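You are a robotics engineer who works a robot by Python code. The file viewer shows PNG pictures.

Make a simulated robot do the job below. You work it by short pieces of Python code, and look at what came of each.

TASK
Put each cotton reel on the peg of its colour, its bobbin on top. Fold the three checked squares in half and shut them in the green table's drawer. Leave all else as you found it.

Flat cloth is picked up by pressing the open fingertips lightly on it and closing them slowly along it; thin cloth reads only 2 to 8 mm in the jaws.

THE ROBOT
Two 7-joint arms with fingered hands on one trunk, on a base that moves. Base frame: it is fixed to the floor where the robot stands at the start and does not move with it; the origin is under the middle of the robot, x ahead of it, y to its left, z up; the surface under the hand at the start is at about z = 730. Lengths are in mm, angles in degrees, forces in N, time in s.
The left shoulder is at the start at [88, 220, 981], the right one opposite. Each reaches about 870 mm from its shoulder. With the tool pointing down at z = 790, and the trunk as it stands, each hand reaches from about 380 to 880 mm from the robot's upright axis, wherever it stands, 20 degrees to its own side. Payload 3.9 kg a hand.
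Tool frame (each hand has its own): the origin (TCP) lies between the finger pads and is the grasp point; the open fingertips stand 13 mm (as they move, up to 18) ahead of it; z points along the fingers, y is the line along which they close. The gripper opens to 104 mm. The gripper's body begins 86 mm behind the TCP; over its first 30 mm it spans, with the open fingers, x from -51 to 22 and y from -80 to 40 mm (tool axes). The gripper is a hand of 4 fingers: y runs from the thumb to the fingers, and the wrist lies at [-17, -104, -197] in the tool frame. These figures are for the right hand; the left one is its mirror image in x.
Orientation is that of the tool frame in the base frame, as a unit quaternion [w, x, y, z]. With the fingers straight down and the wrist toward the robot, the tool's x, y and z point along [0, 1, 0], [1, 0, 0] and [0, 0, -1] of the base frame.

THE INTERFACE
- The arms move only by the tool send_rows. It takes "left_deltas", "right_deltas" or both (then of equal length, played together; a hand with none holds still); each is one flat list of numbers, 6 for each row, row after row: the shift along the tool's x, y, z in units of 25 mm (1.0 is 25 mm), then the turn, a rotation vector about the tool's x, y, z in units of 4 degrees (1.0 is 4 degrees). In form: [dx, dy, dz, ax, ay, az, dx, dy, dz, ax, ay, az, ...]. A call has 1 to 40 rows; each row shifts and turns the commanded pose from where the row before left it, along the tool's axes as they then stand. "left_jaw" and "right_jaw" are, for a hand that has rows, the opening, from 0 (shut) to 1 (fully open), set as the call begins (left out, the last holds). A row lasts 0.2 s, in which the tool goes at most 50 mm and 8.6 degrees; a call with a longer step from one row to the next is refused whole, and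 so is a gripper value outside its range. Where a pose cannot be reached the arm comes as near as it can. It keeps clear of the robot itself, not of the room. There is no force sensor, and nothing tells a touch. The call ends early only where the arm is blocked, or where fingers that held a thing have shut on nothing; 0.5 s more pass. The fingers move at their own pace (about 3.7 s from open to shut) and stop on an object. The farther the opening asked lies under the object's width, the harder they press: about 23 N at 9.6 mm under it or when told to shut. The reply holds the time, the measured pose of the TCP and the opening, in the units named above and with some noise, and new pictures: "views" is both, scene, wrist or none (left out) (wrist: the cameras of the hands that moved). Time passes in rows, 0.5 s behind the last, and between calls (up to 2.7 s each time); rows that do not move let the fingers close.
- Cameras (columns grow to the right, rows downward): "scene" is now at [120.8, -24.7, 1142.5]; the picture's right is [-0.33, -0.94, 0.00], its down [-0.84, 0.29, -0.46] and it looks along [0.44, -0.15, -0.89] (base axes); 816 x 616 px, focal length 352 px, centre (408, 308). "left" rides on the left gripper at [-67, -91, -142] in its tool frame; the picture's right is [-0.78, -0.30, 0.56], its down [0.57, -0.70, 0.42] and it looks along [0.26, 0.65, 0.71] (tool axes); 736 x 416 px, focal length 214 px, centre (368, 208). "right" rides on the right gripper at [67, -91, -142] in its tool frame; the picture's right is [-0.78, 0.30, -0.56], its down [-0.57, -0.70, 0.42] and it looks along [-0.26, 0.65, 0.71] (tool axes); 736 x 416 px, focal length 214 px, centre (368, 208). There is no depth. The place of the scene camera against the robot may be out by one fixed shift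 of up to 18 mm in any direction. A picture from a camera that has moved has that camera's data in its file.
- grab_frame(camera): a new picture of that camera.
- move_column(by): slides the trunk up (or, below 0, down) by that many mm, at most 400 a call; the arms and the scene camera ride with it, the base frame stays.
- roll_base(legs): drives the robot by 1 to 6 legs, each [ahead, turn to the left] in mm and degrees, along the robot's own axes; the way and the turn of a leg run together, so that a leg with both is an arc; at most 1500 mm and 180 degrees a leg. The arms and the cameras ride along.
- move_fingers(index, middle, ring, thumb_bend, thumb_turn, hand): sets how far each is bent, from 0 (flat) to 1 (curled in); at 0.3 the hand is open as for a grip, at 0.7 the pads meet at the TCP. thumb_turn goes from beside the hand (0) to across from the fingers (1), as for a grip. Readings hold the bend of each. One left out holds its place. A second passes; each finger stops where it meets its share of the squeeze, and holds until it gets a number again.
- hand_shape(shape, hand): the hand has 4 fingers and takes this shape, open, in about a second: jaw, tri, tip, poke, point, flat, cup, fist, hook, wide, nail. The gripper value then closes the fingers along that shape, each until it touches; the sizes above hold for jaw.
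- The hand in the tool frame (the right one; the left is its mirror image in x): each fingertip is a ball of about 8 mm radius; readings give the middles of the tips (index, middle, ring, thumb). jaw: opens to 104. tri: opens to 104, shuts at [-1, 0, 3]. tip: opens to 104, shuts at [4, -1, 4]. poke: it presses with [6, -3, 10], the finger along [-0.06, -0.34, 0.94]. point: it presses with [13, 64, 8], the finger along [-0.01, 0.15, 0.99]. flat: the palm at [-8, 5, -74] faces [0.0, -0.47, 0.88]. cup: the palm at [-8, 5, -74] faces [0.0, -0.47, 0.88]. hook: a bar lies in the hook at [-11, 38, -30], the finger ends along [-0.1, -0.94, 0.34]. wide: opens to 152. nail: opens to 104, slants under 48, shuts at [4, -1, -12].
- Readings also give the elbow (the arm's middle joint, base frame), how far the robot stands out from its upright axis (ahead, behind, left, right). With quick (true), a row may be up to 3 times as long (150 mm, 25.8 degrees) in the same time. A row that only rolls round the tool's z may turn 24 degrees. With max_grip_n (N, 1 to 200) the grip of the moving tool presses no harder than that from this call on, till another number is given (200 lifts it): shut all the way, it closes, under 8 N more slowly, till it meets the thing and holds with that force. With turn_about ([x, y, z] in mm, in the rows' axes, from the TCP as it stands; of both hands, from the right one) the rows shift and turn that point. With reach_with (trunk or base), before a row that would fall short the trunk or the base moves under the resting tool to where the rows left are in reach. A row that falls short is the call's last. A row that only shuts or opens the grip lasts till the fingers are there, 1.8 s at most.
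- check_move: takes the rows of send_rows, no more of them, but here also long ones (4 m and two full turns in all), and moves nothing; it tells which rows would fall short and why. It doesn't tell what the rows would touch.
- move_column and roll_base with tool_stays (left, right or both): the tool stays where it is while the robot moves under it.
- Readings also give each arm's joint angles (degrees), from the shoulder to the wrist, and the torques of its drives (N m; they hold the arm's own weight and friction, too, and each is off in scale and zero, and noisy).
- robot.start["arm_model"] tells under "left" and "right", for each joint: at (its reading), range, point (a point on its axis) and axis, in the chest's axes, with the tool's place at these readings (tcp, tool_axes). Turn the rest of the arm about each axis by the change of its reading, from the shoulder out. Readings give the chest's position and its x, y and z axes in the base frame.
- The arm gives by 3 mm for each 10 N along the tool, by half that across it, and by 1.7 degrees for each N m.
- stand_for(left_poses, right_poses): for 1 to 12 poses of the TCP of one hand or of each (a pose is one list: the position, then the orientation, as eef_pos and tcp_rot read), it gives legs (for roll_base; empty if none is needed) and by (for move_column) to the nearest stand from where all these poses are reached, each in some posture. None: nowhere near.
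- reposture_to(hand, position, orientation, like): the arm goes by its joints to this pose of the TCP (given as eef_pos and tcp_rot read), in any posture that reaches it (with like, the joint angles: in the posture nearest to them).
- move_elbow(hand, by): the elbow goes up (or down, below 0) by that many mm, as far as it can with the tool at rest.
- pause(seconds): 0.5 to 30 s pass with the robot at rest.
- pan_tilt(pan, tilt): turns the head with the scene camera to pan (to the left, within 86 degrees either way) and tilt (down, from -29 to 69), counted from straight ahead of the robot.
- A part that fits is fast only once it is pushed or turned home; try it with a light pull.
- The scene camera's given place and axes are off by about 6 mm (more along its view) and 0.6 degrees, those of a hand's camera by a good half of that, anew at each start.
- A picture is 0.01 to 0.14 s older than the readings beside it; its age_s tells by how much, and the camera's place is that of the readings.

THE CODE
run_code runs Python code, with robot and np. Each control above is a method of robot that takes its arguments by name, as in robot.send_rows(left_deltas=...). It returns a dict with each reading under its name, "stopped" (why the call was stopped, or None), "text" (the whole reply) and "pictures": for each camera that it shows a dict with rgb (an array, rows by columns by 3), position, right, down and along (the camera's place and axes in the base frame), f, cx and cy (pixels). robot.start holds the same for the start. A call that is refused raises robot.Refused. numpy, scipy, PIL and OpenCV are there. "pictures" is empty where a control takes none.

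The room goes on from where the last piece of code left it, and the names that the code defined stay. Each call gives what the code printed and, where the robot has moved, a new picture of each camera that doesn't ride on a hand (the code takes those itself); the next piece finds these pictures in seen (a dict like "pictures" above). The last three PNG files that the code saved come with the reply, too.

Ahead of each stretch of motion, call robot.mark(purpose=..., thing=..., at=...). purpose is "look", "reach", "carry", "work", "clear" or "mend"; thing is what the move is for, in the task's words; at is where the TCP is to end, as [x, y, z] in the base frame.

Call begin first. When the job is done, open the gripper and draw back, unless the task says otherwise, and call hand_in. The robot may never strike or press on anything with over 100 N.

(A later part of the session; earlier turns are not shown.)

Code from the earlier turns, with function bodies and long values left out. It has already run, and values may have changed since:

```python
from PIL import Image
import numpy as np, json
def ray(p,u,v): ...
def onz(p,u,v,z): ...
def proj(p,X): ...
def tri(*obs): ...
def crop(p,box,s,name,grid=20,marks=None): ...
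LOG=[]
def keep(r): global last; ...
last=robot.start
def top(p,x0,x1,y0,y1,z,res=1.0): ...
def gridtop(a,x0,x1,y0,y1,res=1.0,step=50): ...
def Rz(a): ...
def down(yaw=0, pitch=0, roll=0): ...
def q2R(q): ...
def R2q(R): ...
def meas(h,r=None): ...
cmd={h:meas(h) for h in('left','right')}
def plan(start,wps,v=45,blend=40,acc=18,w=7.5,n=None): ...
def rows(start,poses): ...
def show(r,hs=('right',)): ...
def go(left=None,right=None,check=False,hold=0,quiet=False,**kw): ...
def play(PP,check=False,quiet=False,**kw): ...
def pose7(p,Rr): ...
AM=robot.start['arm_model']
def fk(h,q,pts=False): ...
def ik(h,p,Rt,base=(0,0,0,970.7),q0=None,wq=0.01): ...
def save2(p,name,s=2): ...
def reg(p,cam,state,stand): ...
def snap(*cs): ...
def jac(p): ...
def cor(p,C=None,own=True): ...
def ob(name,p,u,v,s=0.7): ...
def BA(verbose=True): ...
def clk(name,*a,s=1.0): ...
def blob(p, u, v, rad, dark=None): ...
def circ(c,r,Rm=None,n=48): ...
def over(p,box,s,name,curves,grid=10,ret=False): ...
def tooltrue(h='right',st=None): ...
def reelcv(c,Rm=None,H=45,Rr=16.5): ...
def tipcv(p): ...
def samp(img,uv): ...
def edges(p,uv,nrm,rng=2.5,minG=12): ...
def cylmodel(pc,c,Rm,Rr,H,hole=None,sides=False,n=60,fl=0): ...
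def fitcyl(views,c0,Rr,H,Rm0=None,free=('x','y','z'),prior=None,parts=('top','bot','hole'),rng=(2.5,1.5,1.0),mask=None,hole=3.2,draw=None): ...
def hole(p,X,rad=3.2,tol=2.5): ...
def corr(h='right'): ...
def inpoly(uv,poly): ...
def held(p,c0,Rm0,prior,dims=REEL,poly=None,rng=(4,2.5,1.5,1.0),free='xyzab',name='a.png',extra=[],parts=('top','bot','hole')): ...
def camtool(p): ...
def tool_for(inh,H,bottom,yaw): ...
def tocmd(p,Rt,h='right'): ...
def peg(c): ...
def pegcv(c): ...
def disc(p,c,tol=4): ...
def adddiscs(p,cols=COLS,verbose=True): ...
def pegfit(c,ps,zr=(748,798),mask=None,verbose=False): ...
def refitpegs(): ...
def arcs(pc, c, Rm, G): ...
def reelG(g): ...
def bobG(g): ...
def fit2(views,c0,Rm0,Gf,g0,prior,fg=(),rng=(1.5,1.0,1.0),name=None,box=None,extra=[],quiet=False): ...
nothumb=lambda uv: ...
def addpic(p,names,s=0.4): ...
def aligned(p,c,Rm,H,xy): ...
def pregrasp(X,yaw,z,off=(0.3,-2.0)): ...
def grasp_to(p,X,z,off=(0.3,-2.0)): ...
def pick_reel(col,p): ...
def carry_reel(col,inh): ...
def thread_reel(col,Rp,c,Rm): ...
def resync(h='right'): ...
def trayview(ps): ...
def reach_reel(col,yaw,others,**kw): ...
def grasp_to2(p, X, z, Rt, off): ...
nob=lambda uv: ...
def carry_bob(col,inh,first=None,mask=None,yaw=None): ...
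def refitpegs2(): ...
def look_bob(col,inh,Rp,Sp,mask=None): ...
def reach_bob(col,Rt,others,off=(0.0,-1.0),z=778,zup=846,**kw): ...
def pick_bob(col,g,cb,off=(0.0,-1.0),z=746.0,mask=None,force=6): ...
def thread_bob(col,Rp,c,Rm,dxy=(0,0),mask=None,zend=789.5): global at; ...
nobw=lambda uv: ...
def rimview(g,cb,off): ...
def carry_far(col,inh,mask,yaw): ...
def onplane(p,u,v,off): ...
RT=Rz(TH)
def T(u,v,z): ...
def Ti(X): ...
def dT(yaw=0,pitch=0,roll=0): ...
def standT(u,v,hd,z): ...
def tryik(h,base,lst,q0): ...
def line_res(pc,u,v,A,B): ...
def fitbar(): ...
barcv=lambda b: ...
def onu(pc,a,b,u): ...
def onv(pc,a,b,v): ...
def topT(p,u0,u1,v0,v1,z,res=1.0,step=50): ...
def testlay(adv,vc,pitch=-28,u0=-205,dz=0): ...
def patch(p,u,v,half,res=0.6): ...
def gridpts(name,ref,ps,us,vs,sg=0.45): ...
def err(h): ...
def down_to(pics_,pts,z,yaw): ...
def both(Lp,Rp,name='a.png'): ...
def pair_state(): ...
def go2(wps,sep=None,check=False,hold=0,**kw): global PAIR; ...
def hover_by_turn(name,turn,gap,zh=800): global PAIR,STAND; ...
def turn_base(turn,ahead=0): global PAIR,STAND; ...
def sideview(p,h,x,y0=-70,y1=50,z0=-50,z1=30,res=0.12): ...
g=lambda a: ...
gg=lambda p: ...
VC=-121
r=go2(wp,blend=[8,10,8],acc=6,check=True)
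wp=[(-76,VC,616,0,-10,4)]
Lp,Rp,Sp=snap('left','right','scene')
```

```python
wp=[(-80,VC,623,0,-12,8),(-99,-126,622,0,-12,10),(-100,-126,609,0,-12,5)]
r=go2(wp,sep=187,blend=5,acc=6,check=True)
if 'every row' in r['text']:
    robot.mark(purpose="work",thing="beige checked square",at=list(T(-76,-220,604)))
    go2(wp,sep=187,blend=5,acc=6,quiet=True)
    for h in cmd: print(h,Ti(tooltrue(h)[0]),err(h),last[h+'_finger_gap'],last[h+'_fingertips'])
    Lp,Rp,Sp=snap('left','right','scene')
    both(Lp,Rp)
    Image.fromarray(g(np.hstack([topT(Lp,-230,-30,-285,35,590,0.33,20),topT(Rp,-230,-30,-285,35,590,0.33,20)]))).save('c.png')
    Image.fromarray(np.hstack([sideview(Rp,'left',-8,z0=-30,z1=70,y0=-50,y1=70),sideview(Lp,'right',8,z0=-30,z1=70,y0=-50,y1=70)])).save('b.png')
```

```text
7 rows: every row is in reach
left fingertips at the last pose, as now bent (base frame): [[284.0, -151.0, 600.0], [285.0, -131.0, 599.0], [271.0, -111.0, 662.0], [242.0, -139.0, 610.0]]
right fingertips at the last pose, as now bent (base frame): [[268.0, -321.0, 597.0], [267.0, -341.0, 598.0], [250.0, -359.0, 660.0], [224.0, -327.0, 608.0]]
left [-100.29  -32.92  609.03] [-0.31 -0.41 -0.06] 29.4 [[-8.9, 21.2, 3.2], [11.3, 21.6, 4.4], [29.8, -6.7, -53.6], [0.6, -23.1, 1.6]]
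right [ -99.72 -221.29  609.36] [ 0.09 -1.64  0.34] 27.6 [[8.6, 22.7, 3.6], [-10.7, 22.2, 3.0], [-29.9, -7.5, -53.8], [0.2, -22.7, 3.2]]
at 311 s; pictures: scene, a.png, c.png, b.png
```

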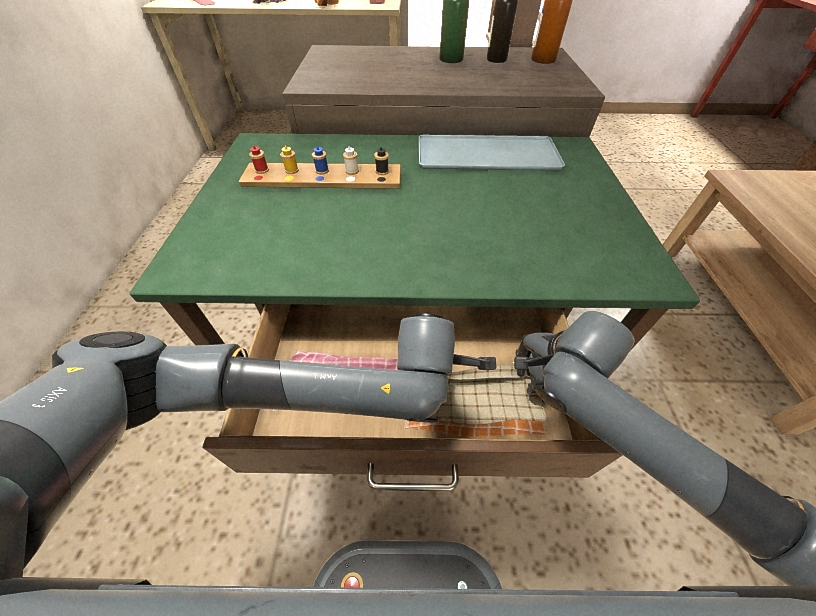

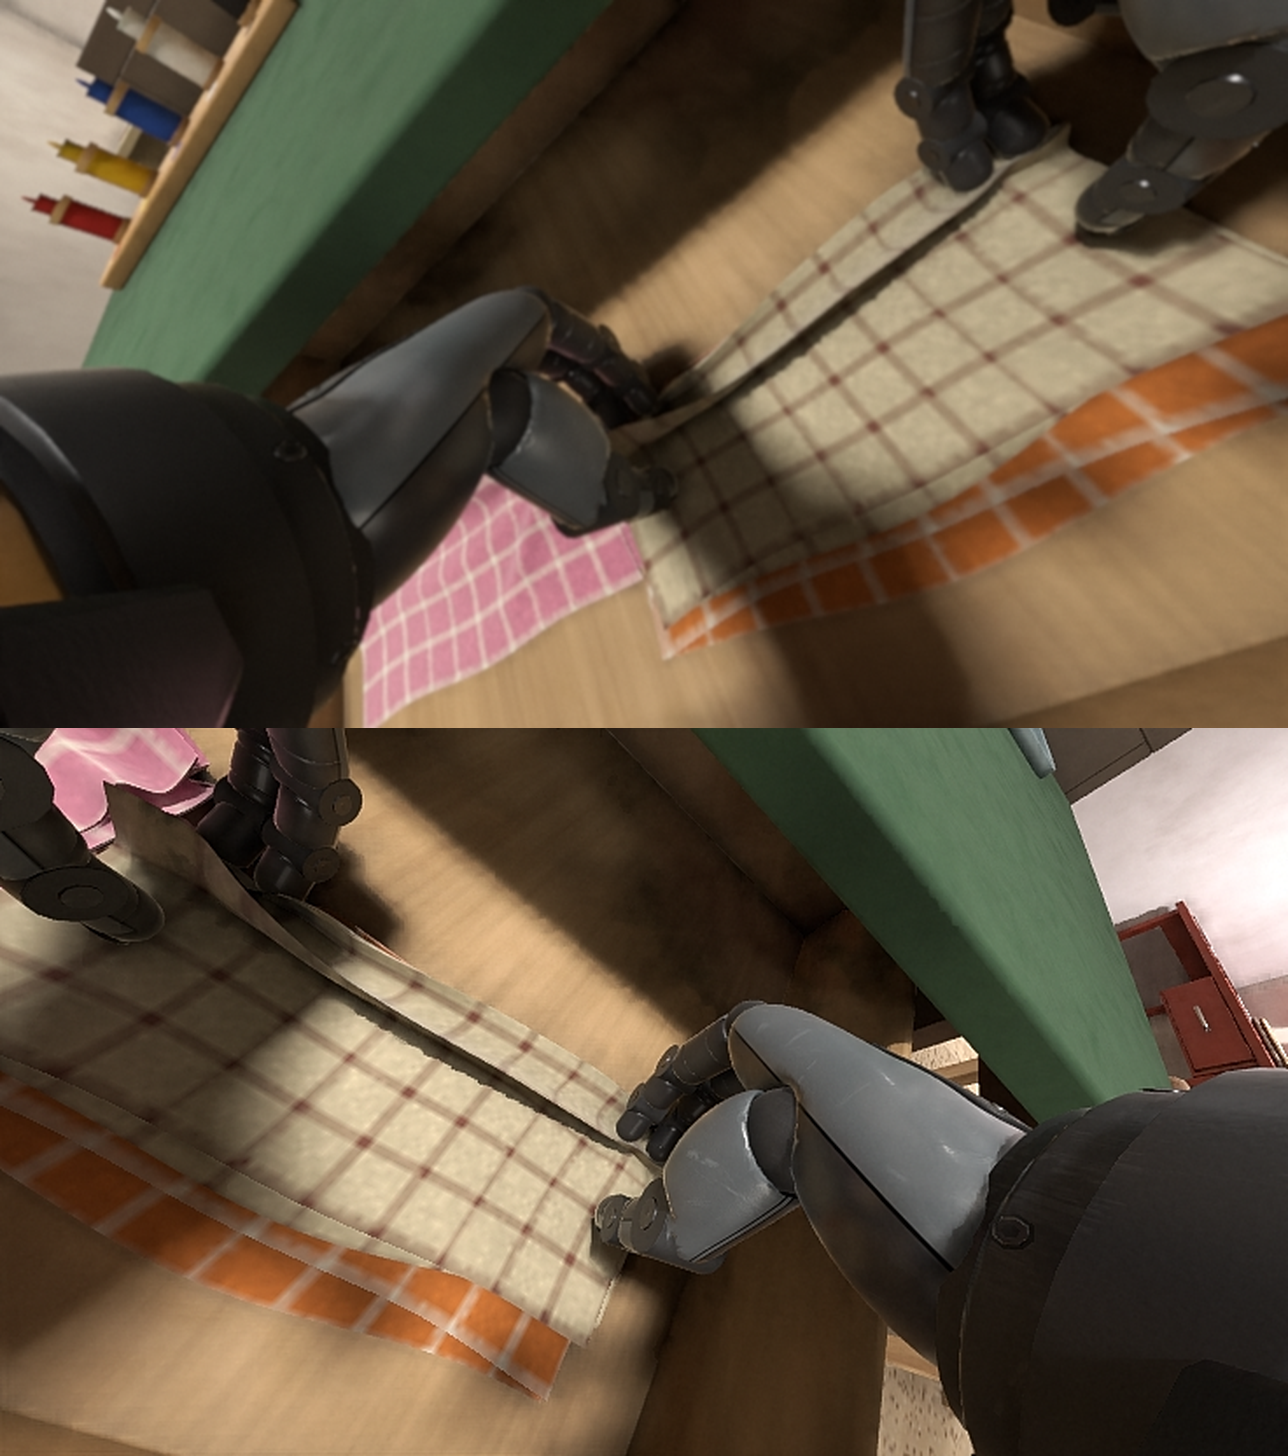

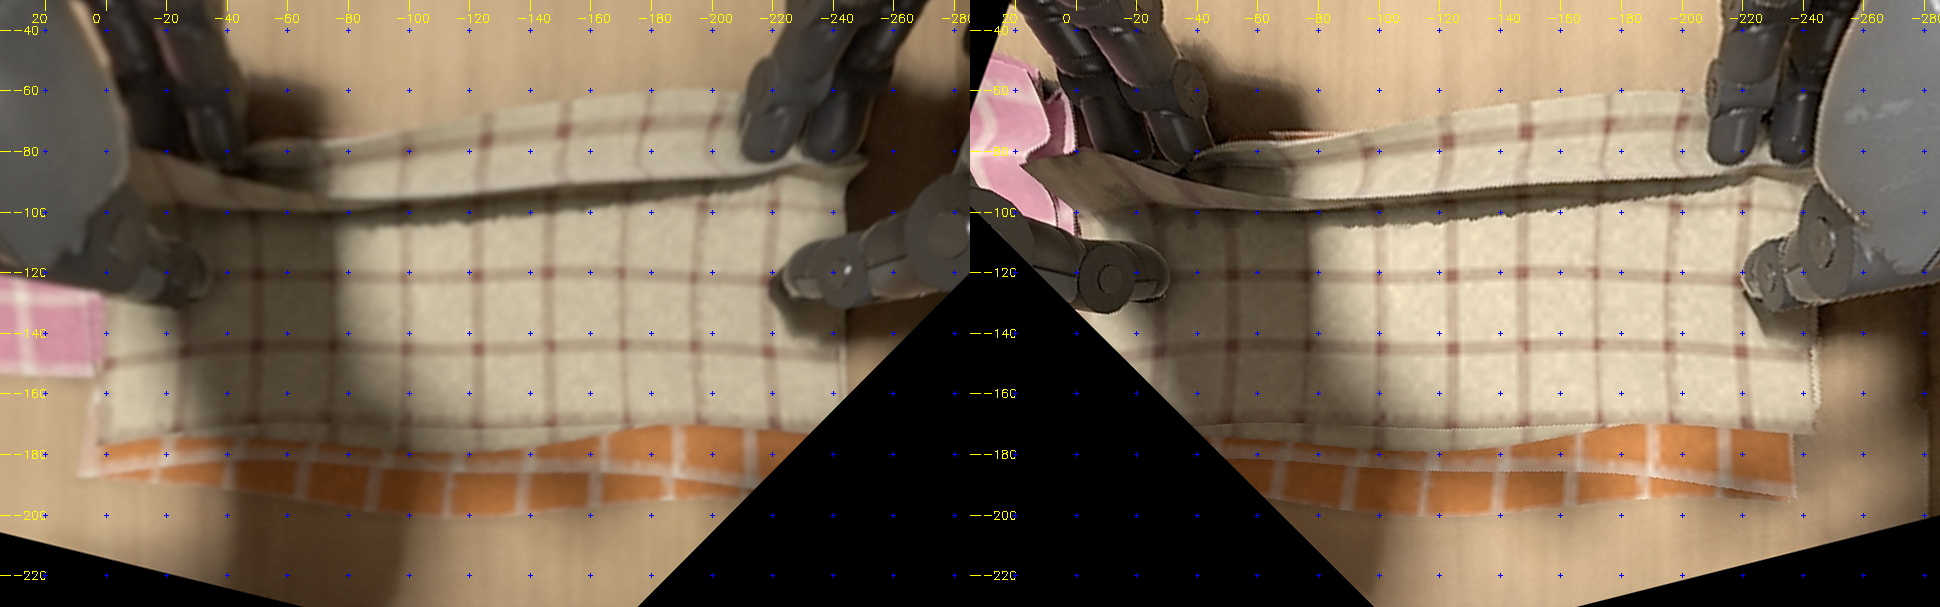

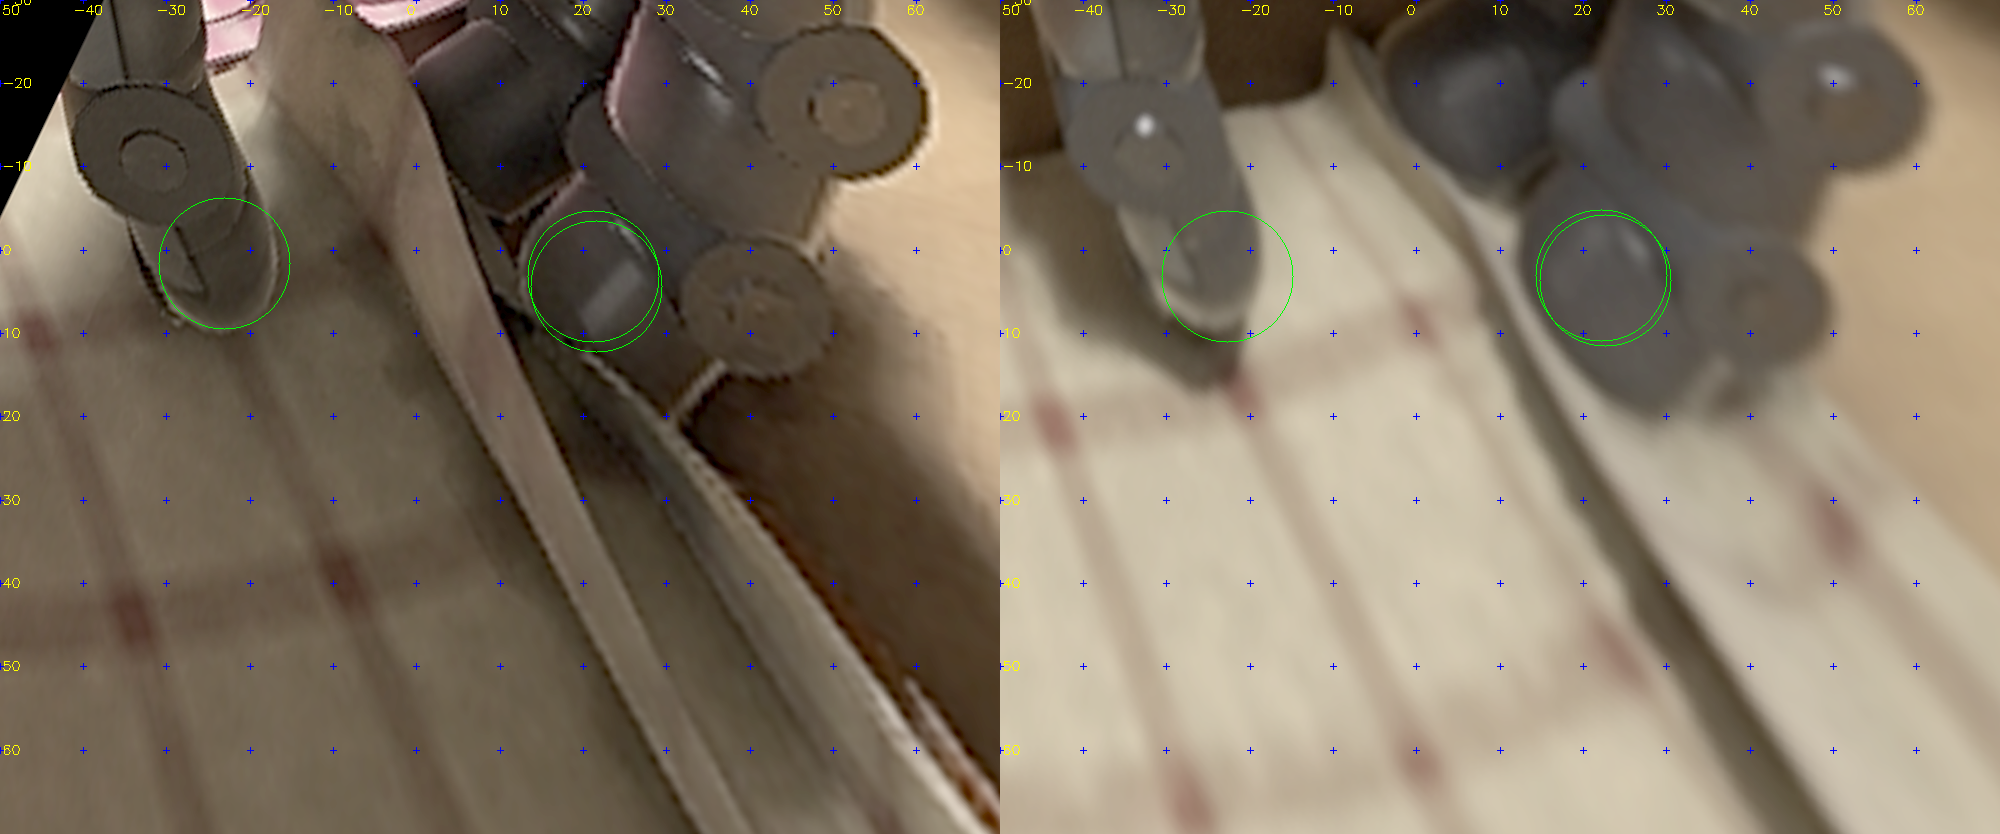

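```python
dv=lambda u,v,z: RT.apply([u,v,z])
PR=cmd['right'][0]; PL=cmd['left'][0]
W=dict(right=[(PR+dv(1,0,-1.5),None,3),(PR+dv(8,0,-3.5),None,4),(PR+dv(14,0,-5),None,4),(PR+dv(24,0,-5),None,4)],
       left=[(PL+dv(10,0,5),None,4),(PL+dv(20,0,20),None,4)])
r=go(**W,blend=0,acc=6,quiet=True)
for h in cmd: print(h,Ti(tooltrue(h)[0]),err(h),last[h+'_finger_gap'],last[h+'_fingertips'])
Lp,Rp,Sp=snap('left','right','scene')
both(Lp,Rp)
Image.fromarray(g(np.hstack([topT(Lp,-230,-30,-285,35,590,0.33,20),topT(Rp,-230,-30,-285,35,590,0.33,20)]))).save('c.png')
```

```text
left [-80.15 -32.18 629.25] [-0.11  0.31  0.24] 29.4 [[-8.9, 21.2, 3.2], [11.3, 21.6, 4.4], [29.8, -6.7, -53.6], [0.6, -23.1, 1.6]]
right [ -75.96 -220.67  604.29] [-0.09 -1.04  0.24] 27.6 [[8.4, 20.3, 4.5], [-10.7, 22.2, 3.0], [-29.9, -7.5, -53.8], [0.2, -22.7, 3.2]]
at 313 s; pictures: scene, a.png, c.png
```

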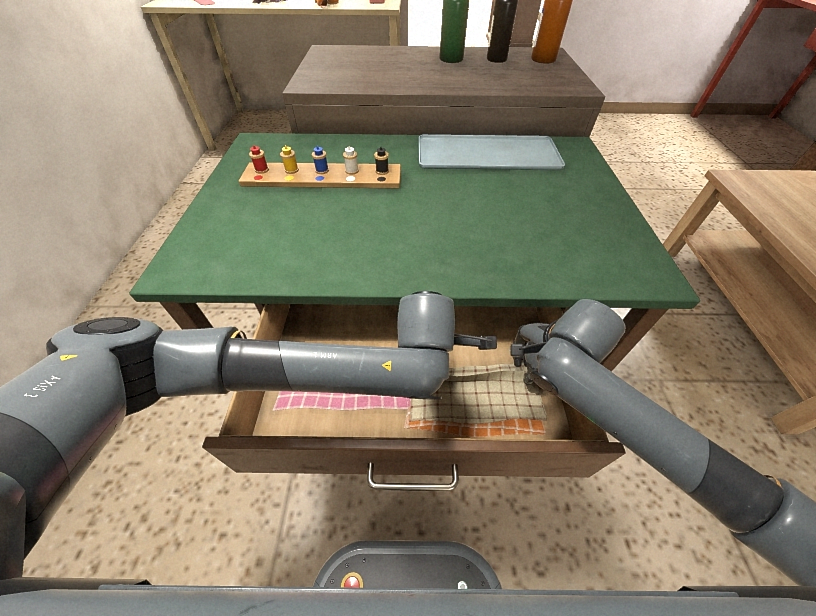

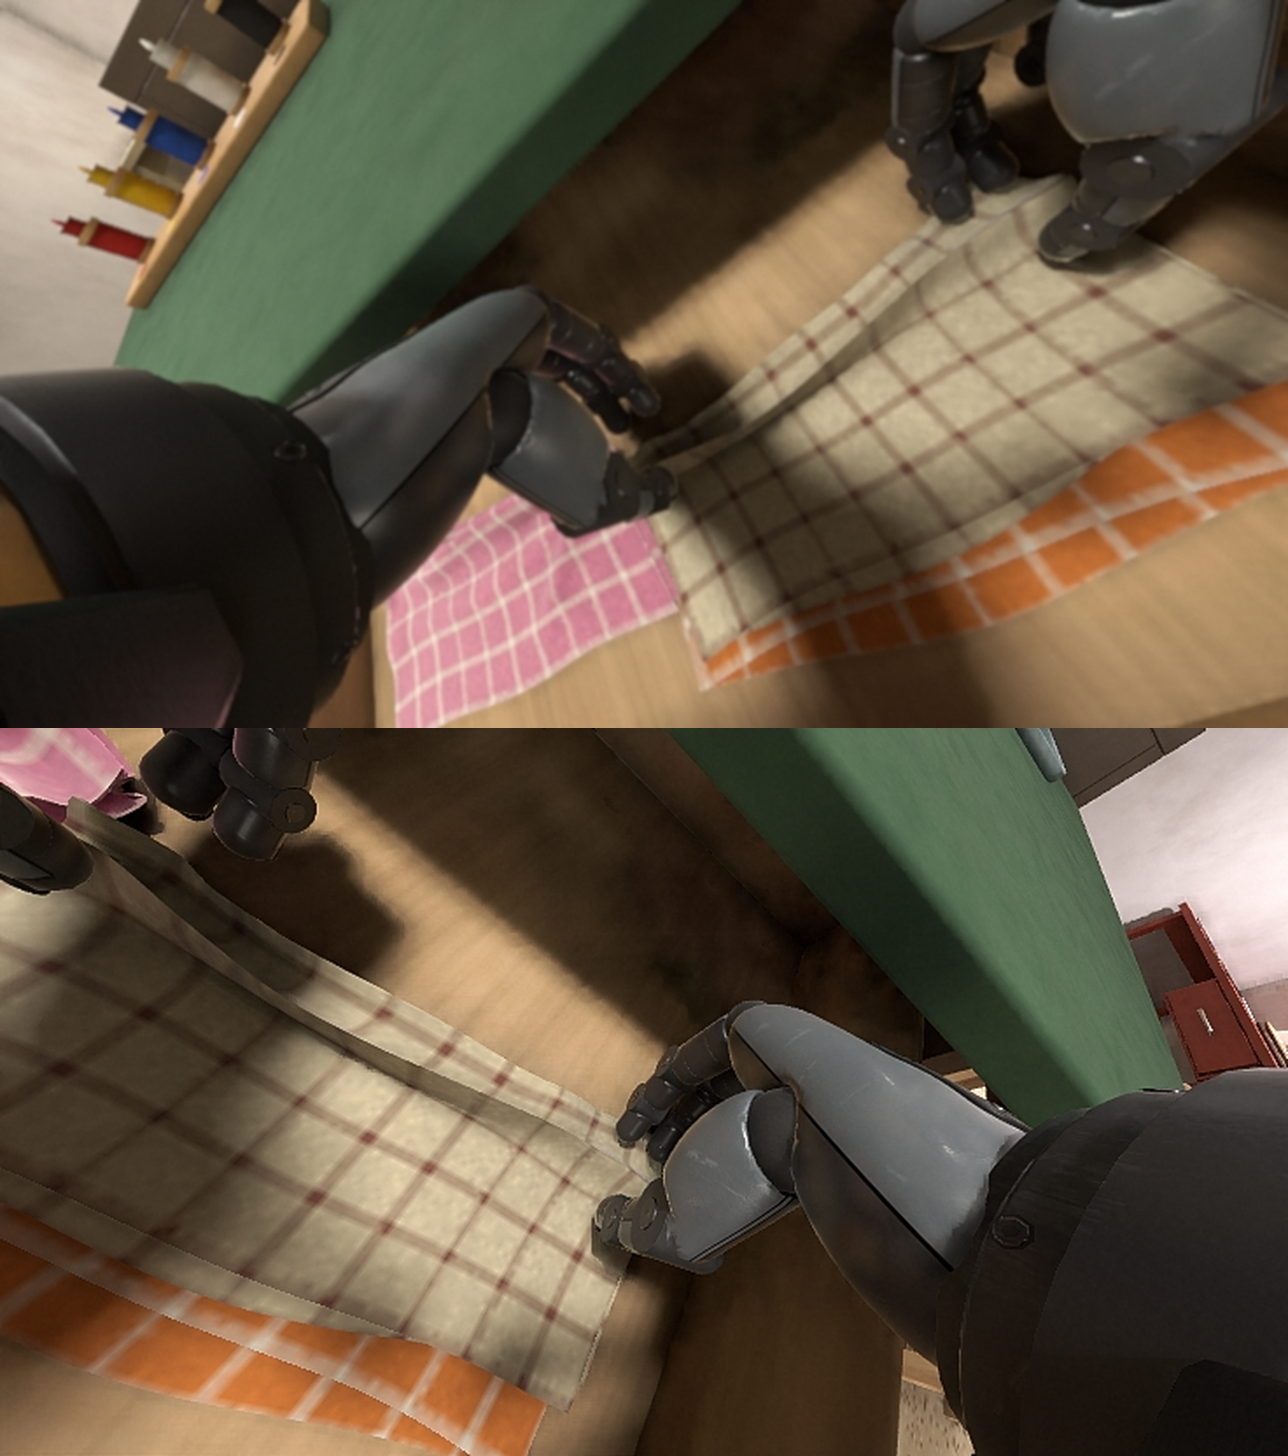

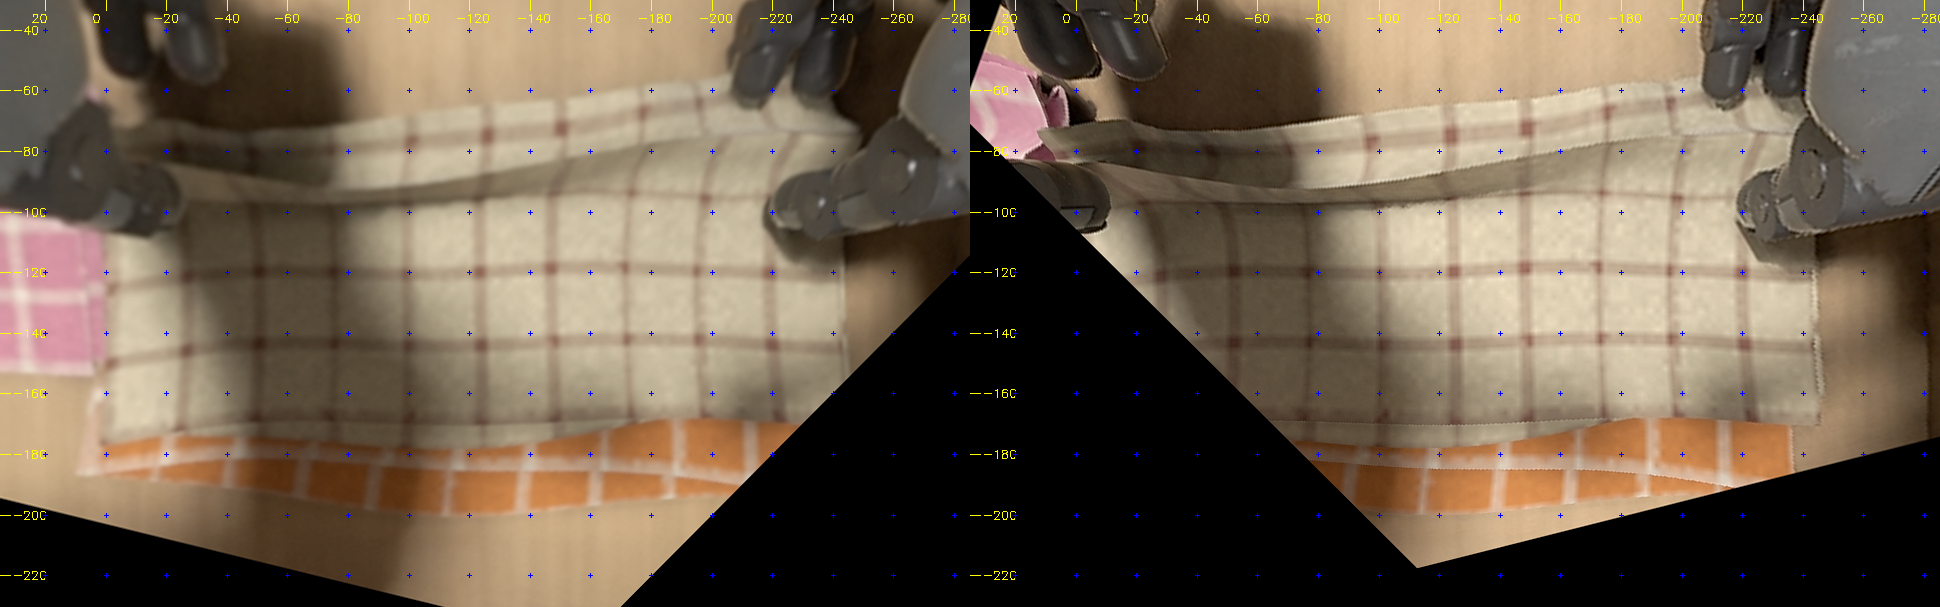

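```python
st=LOG[82]['state']; print(st['right_joint angles'],st['chest position'],Ti(st['chest position']),st['right_elbow'],LOG[80]['state']['right_joint angles'],LOG[82]['state']['right_joint torques'])
print(last['right_joint angles'],last['chest position'],last['stands out'])
```

```text
[16.9, 31.4, -87.2, 92.4, -77.8, -85.6, 117.7] [-346.7, -63.3, 1021.1] [-714.16    0.91 1021.1 ] [-214.1, -419.0, 772.0] [41.0, 16.6, -76.8, 49.4, -66.2, -59.4, 135.3] [7.71, -1.55, 1.86, 11.15, -1.93, -1.16, 0.11]
[4.0, 47.4, -34.5, 118.8, 22.2, -73.3, 47.1] [-181.9, -75.8, 1022.8] [540.0, 240.0, 380.0, 500.0]
at 313 s; pictures: none, as the robot has not moved
```

```python
q0=last['right_joint angles']
for ub,vv in ((-719,-110),(-719,-150),(-740,-110)):
    print(ub,vv)
    tryik('right',standT(ub,1,0,1022),[((-285+ub+719,-200,780),(0,15)),((-320,vv-20,720),(0,38)),((-300,vv,640),(0,50)),((-200,vv,635),(0,54)),((-100,vv,632),(0,57)),((0,vv,630),(0,58))],q0)
print(AM['right']['range'])
Image.fromarray(np.vstack([topT(Sp,-320,-200,-320,320,701.5,0.5,20),topT(Sp,-320,-200,-320,320,635,0.5,20)])).save('b.png')
save2(LOG[80],'a.png'); save2(LOG[79],'c.png'); print(LOG[80]['cam'],LOG[79]['cam'])
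```

```text
-719 -110
   r (-285, -200, 780) (0, 15) [-17. -21. -21. 142. -26. -79.  -8.] 15.9 elbow [-694. -108.  758.]
   r (-320, -130, 720) (0, 38) [-61. -15. -41. 137. -27. -13.  -7.] 0.1 elbow [-861.  -93.  856.]
   r (-300, -110, 640) (0, 50) [-53. -18. -30. 114. -18.  15. -10.] 0.0 elbow [-832.  -96.  827.]
   r (-200, -110, 635) (0, 54) [-31. -21. -19. 102.  -7.  12. -18.] 0.0 elbow [-749. -103.  775.]
   r (-100, -110, 632) (0, 57) [ -8. -21.  -7.  87.   4.  13. -25.] 0.0 elbow [-655. -115.  752.]
   r (0, -110, 630) (0, 58) [ 16. -18.   4.  65.  12.  17. -29.] 0.0 elbow [-550. -131.  763.]
-719 -150
   r (-285, -200, 780) (0, 15) [-17. -21. -21. 142. -26. -79.  -8.] 15.9 elbow [-694. -108.  758.]
   r (-320, -170, 720) (0, 38) [-57. -10. -33. 140. -18. -16.  -7.] 0.0 elbow [-863. -127.  838.]
   r (-300, -150, 640) (0, 50) [-50. -11. -25. 117. -11.  13. -10.] 0.0 elbow [-838. -129.  814.]
   r (-200, -150, 635) (0, 54) [-29. -16. -16. 104.  -8.  11. -12.] 0.0 elbow [-751. -129.  765.]
   r (-100, -150, 632) (0, 57) [ -8. -17.  -5.  87.  -3.  13. -15.] 0.0 elbow [-655. -135.  745.]
   r (0, -150, 630) (0, 58) [ 15. -14.   5.  65.   4.  17. -19.] 0.0 elbow [-551. -148.  757.]
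-740 -110
   r (-306, -200, 780) (0, 15) [-17. -21. -21. 142. -26. -79.  -8.] 15.9 elbow [-715. -108.  758.]
   r (-320, -130, 720) (0, 38) [-56. -17. -39. 135. -27. -16.  -6.] 0.1 elbow [-863.  -93.  837.]
   r (-300, -110, 640) (0, 50) [-49. -20. -28. 112. -19.  13.  -9.] 0.0 elbow [-837.  -93.  816.]
   r (-200, -110, 635) (0, 54) [-26. -21. -17. 101.  -1.  10. -23.] 0.1 elbow [-752. -106.  767.]
   r (-100, -110, 632) (0, 57) [ -3. -21.  -5.  83.   5.  13. -26.] 0.0 elbow [-655. -116.  752.]
   r (0, -110, 630) (0, 58) [ 21. -16.   6.  59.  14.  19. -30.] 0.0 elbow [-548. -136.  771.]
[[-66.0, 170.0], [-23.0, 147.0], [-147.0, 147.0], [2.0, 144.0], [-164.0, 164.0], [-115.0, 115.0], [-172.0, 172.0]]
right scene
at 313 s; pictures: b.png, a.png, c.png
```

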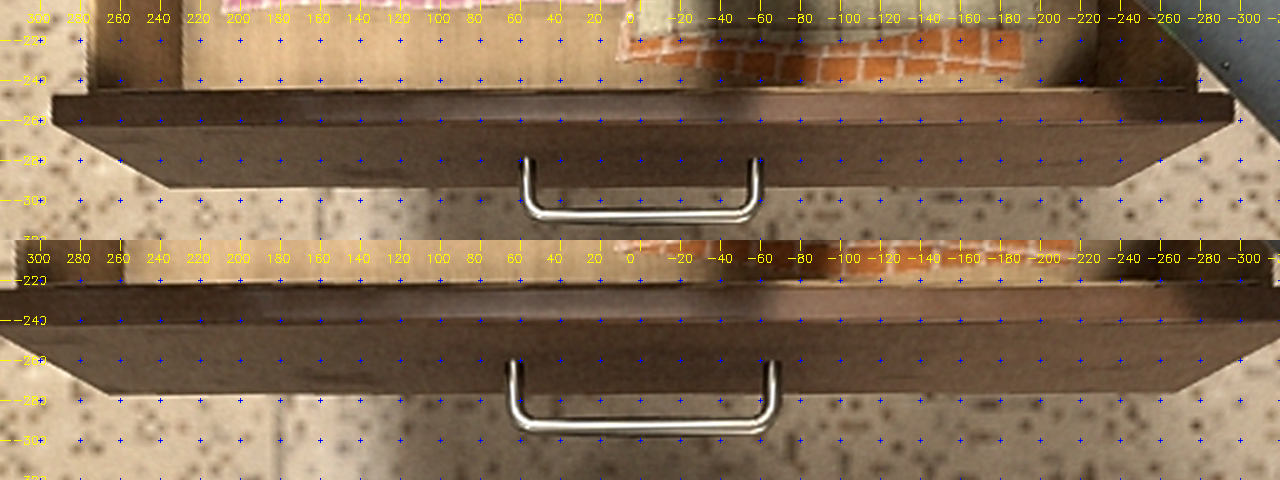

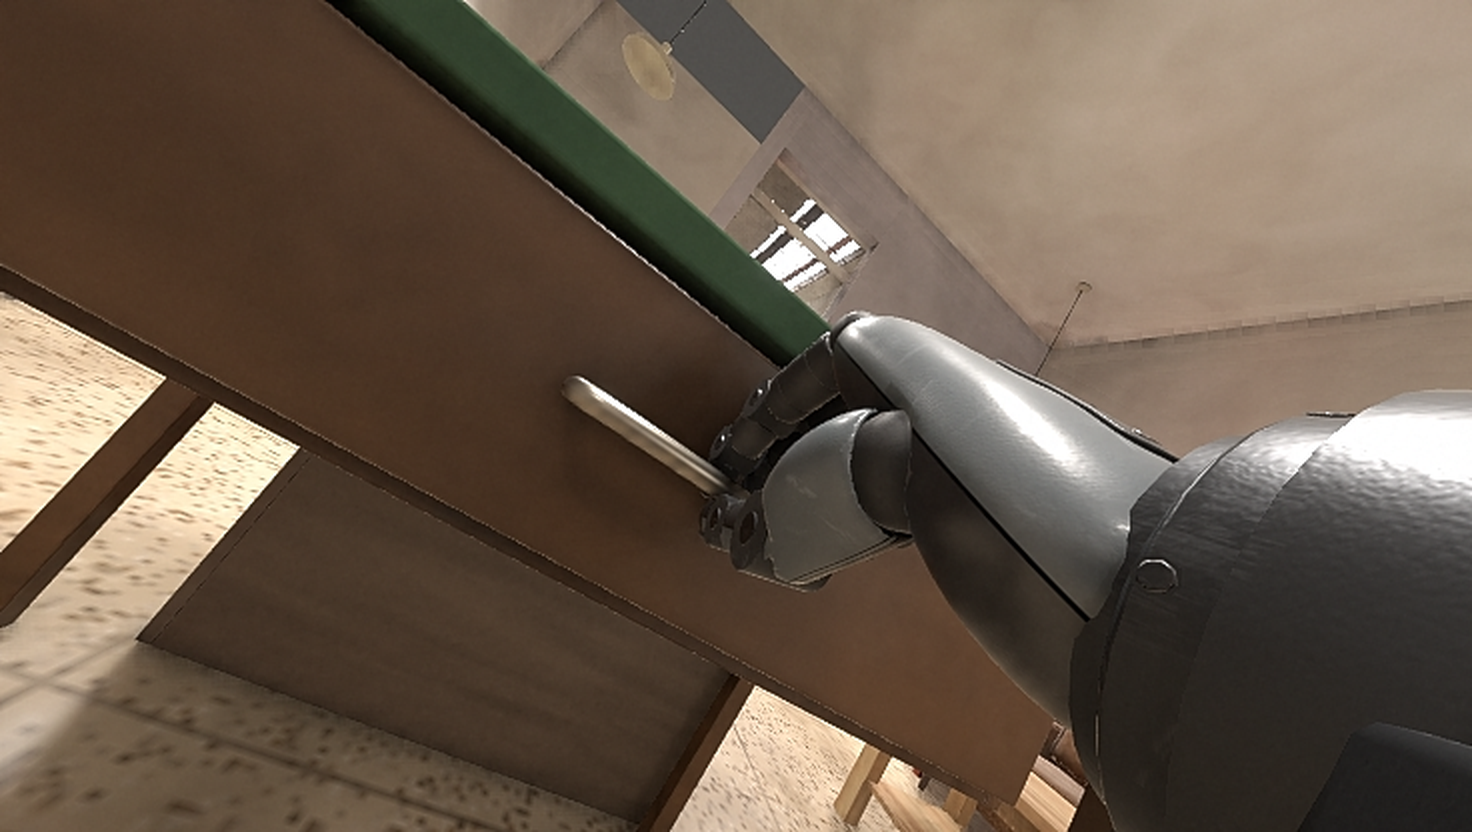

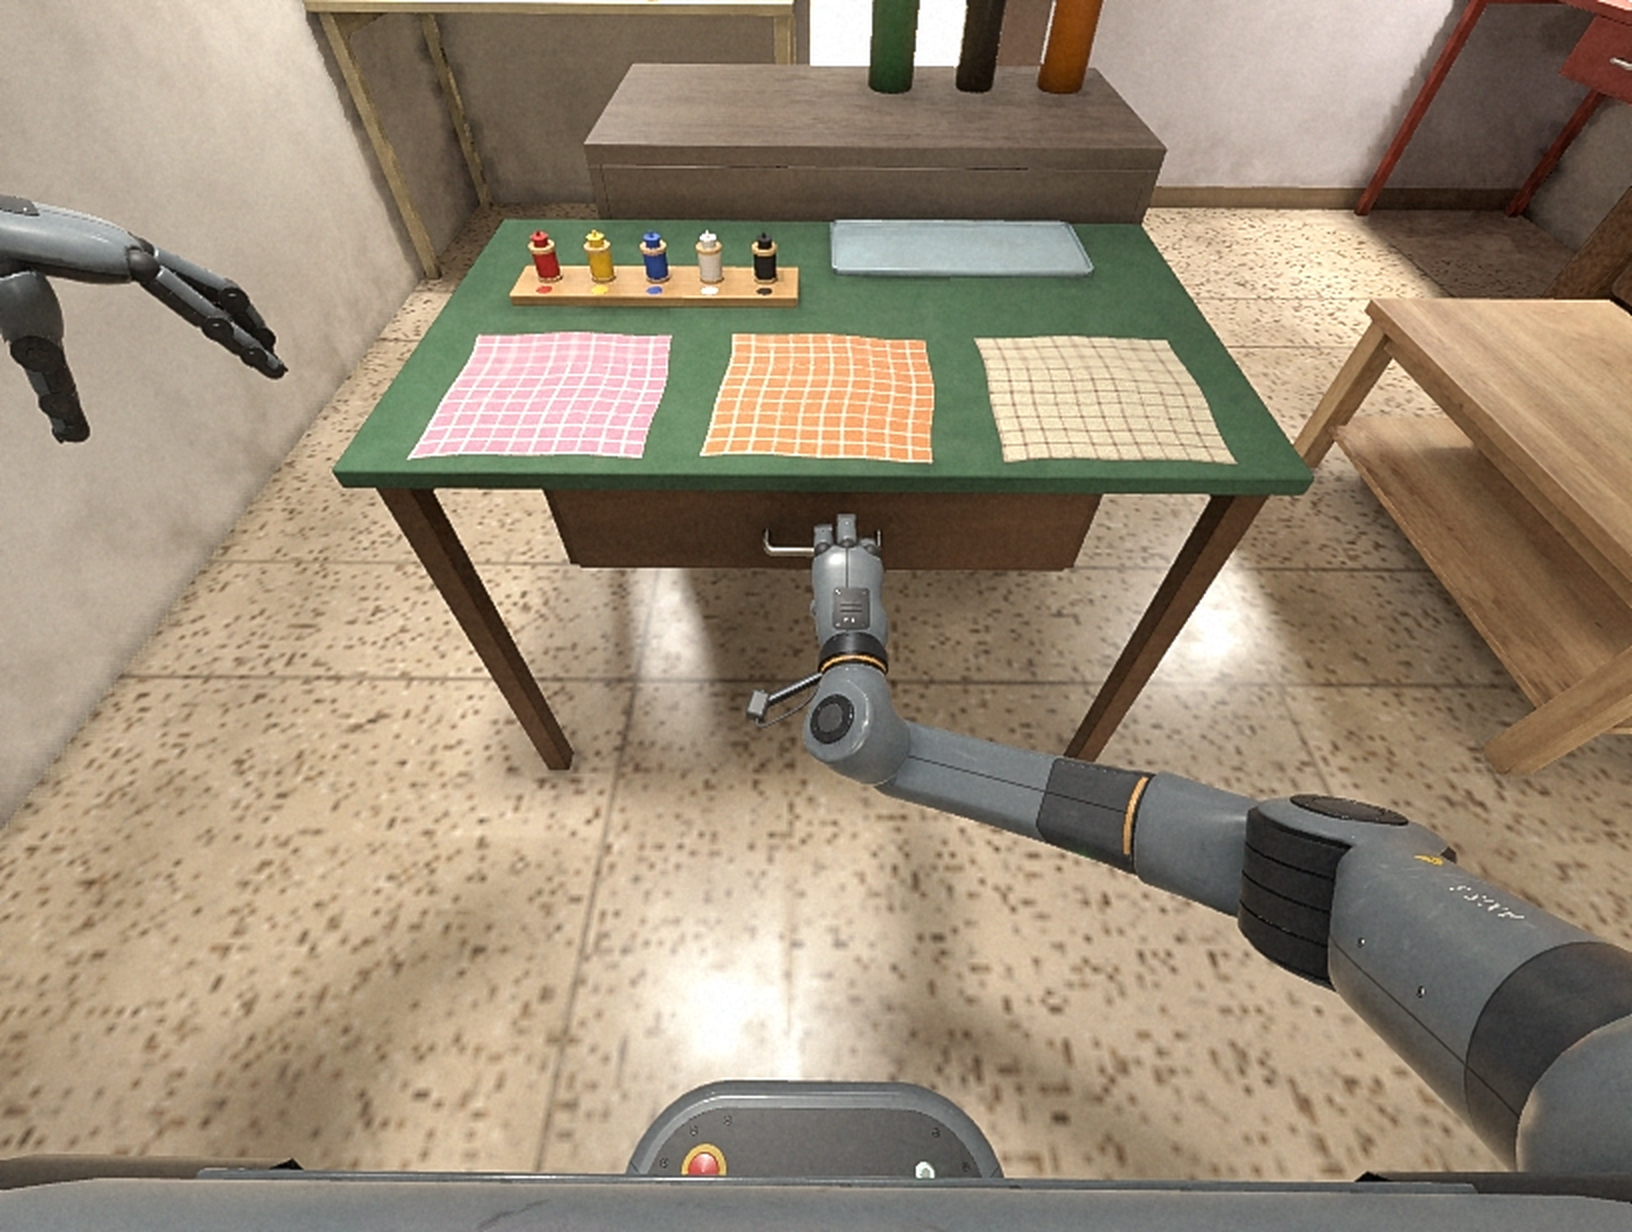

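```python
def wps(h,lst):
    out=[]
    for w in lst:
        P,Q=tocmd(T(*w[:3]),dT(*w[3:5]),h); out.append((P,Q,*w[5:]))
    return out
WR=[(cmd['right'][0]+dv(0,0,20),None,10)]+wps('right',[(-92,-215,690,0,0,28),(-100,-195,748,0,12,28)])
WL=wps('left',[(-90,-20,700,0,-6,30),(-70,120,800,0,0,45),(-30,250,850,0,0,45)])
r=go(left=WL,right=WR,blend=25,acc=10,check=True)
if 'every row' in r['text']:
    robot.mark(purpose="clear",thing="beige checked square",at=list(T(-100,-195,748)))
    go(left=WL,right=WR,blend=25,acc=10)
    Lp,Rp,Sp=snap('left','right','scene')
    both(Lp,Rp)
    Image.fromarray(g(topT(Sp,-230,0,-290,290,588,0.4,20))).save('b.png')
    Image.fromarray(g(np.hstack([topT(Lp,-230,0,-60,290,588,0.36,20),topT(Rp,-230,0,-285,65,588,0.36,20)]))).save('c.png')
```

```text
14 rows: every row is in reach
left fingertips at the last pose, as now bent (base frame): [[375.0, 126.0, 847.0], [376.0, 146.0, 846.0], [350.0, 167.0, 904.0], [332.0, 138.0, 848.0]]
right fingertips at the last pose, as now bent (base frame): [[273.0, -294.0, 747.0], [272.0, -314.0, 749.0], [231.0, -331.0, 798.0], [229.0, -300.0, 739.0]]
left t 316.2 p [354.6 137.  850. ] err [-0.7   0.42  0.1 ] rot [-0.16 -0.16  0.12] gap 29.4 elbow [6.1, 412.1, 1073.9] q [46.1, 96.3, -49.7, 137.8, 57.8, -61.0, 67.5]
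right t 316.2 p [ 251.5 -301.6  746.4] err [ 0.05 -1.17 -0.14] rot [ 0.05 -0.02  0.06] gap 27.6 elbow [-170.0, -481.1, 797.0] q [-11.0, 41.3, -26.5, 143.7, -2.9, -74.2, 46.2]
at 316 s; pictures: scene, a.png, b.png, c.png
```

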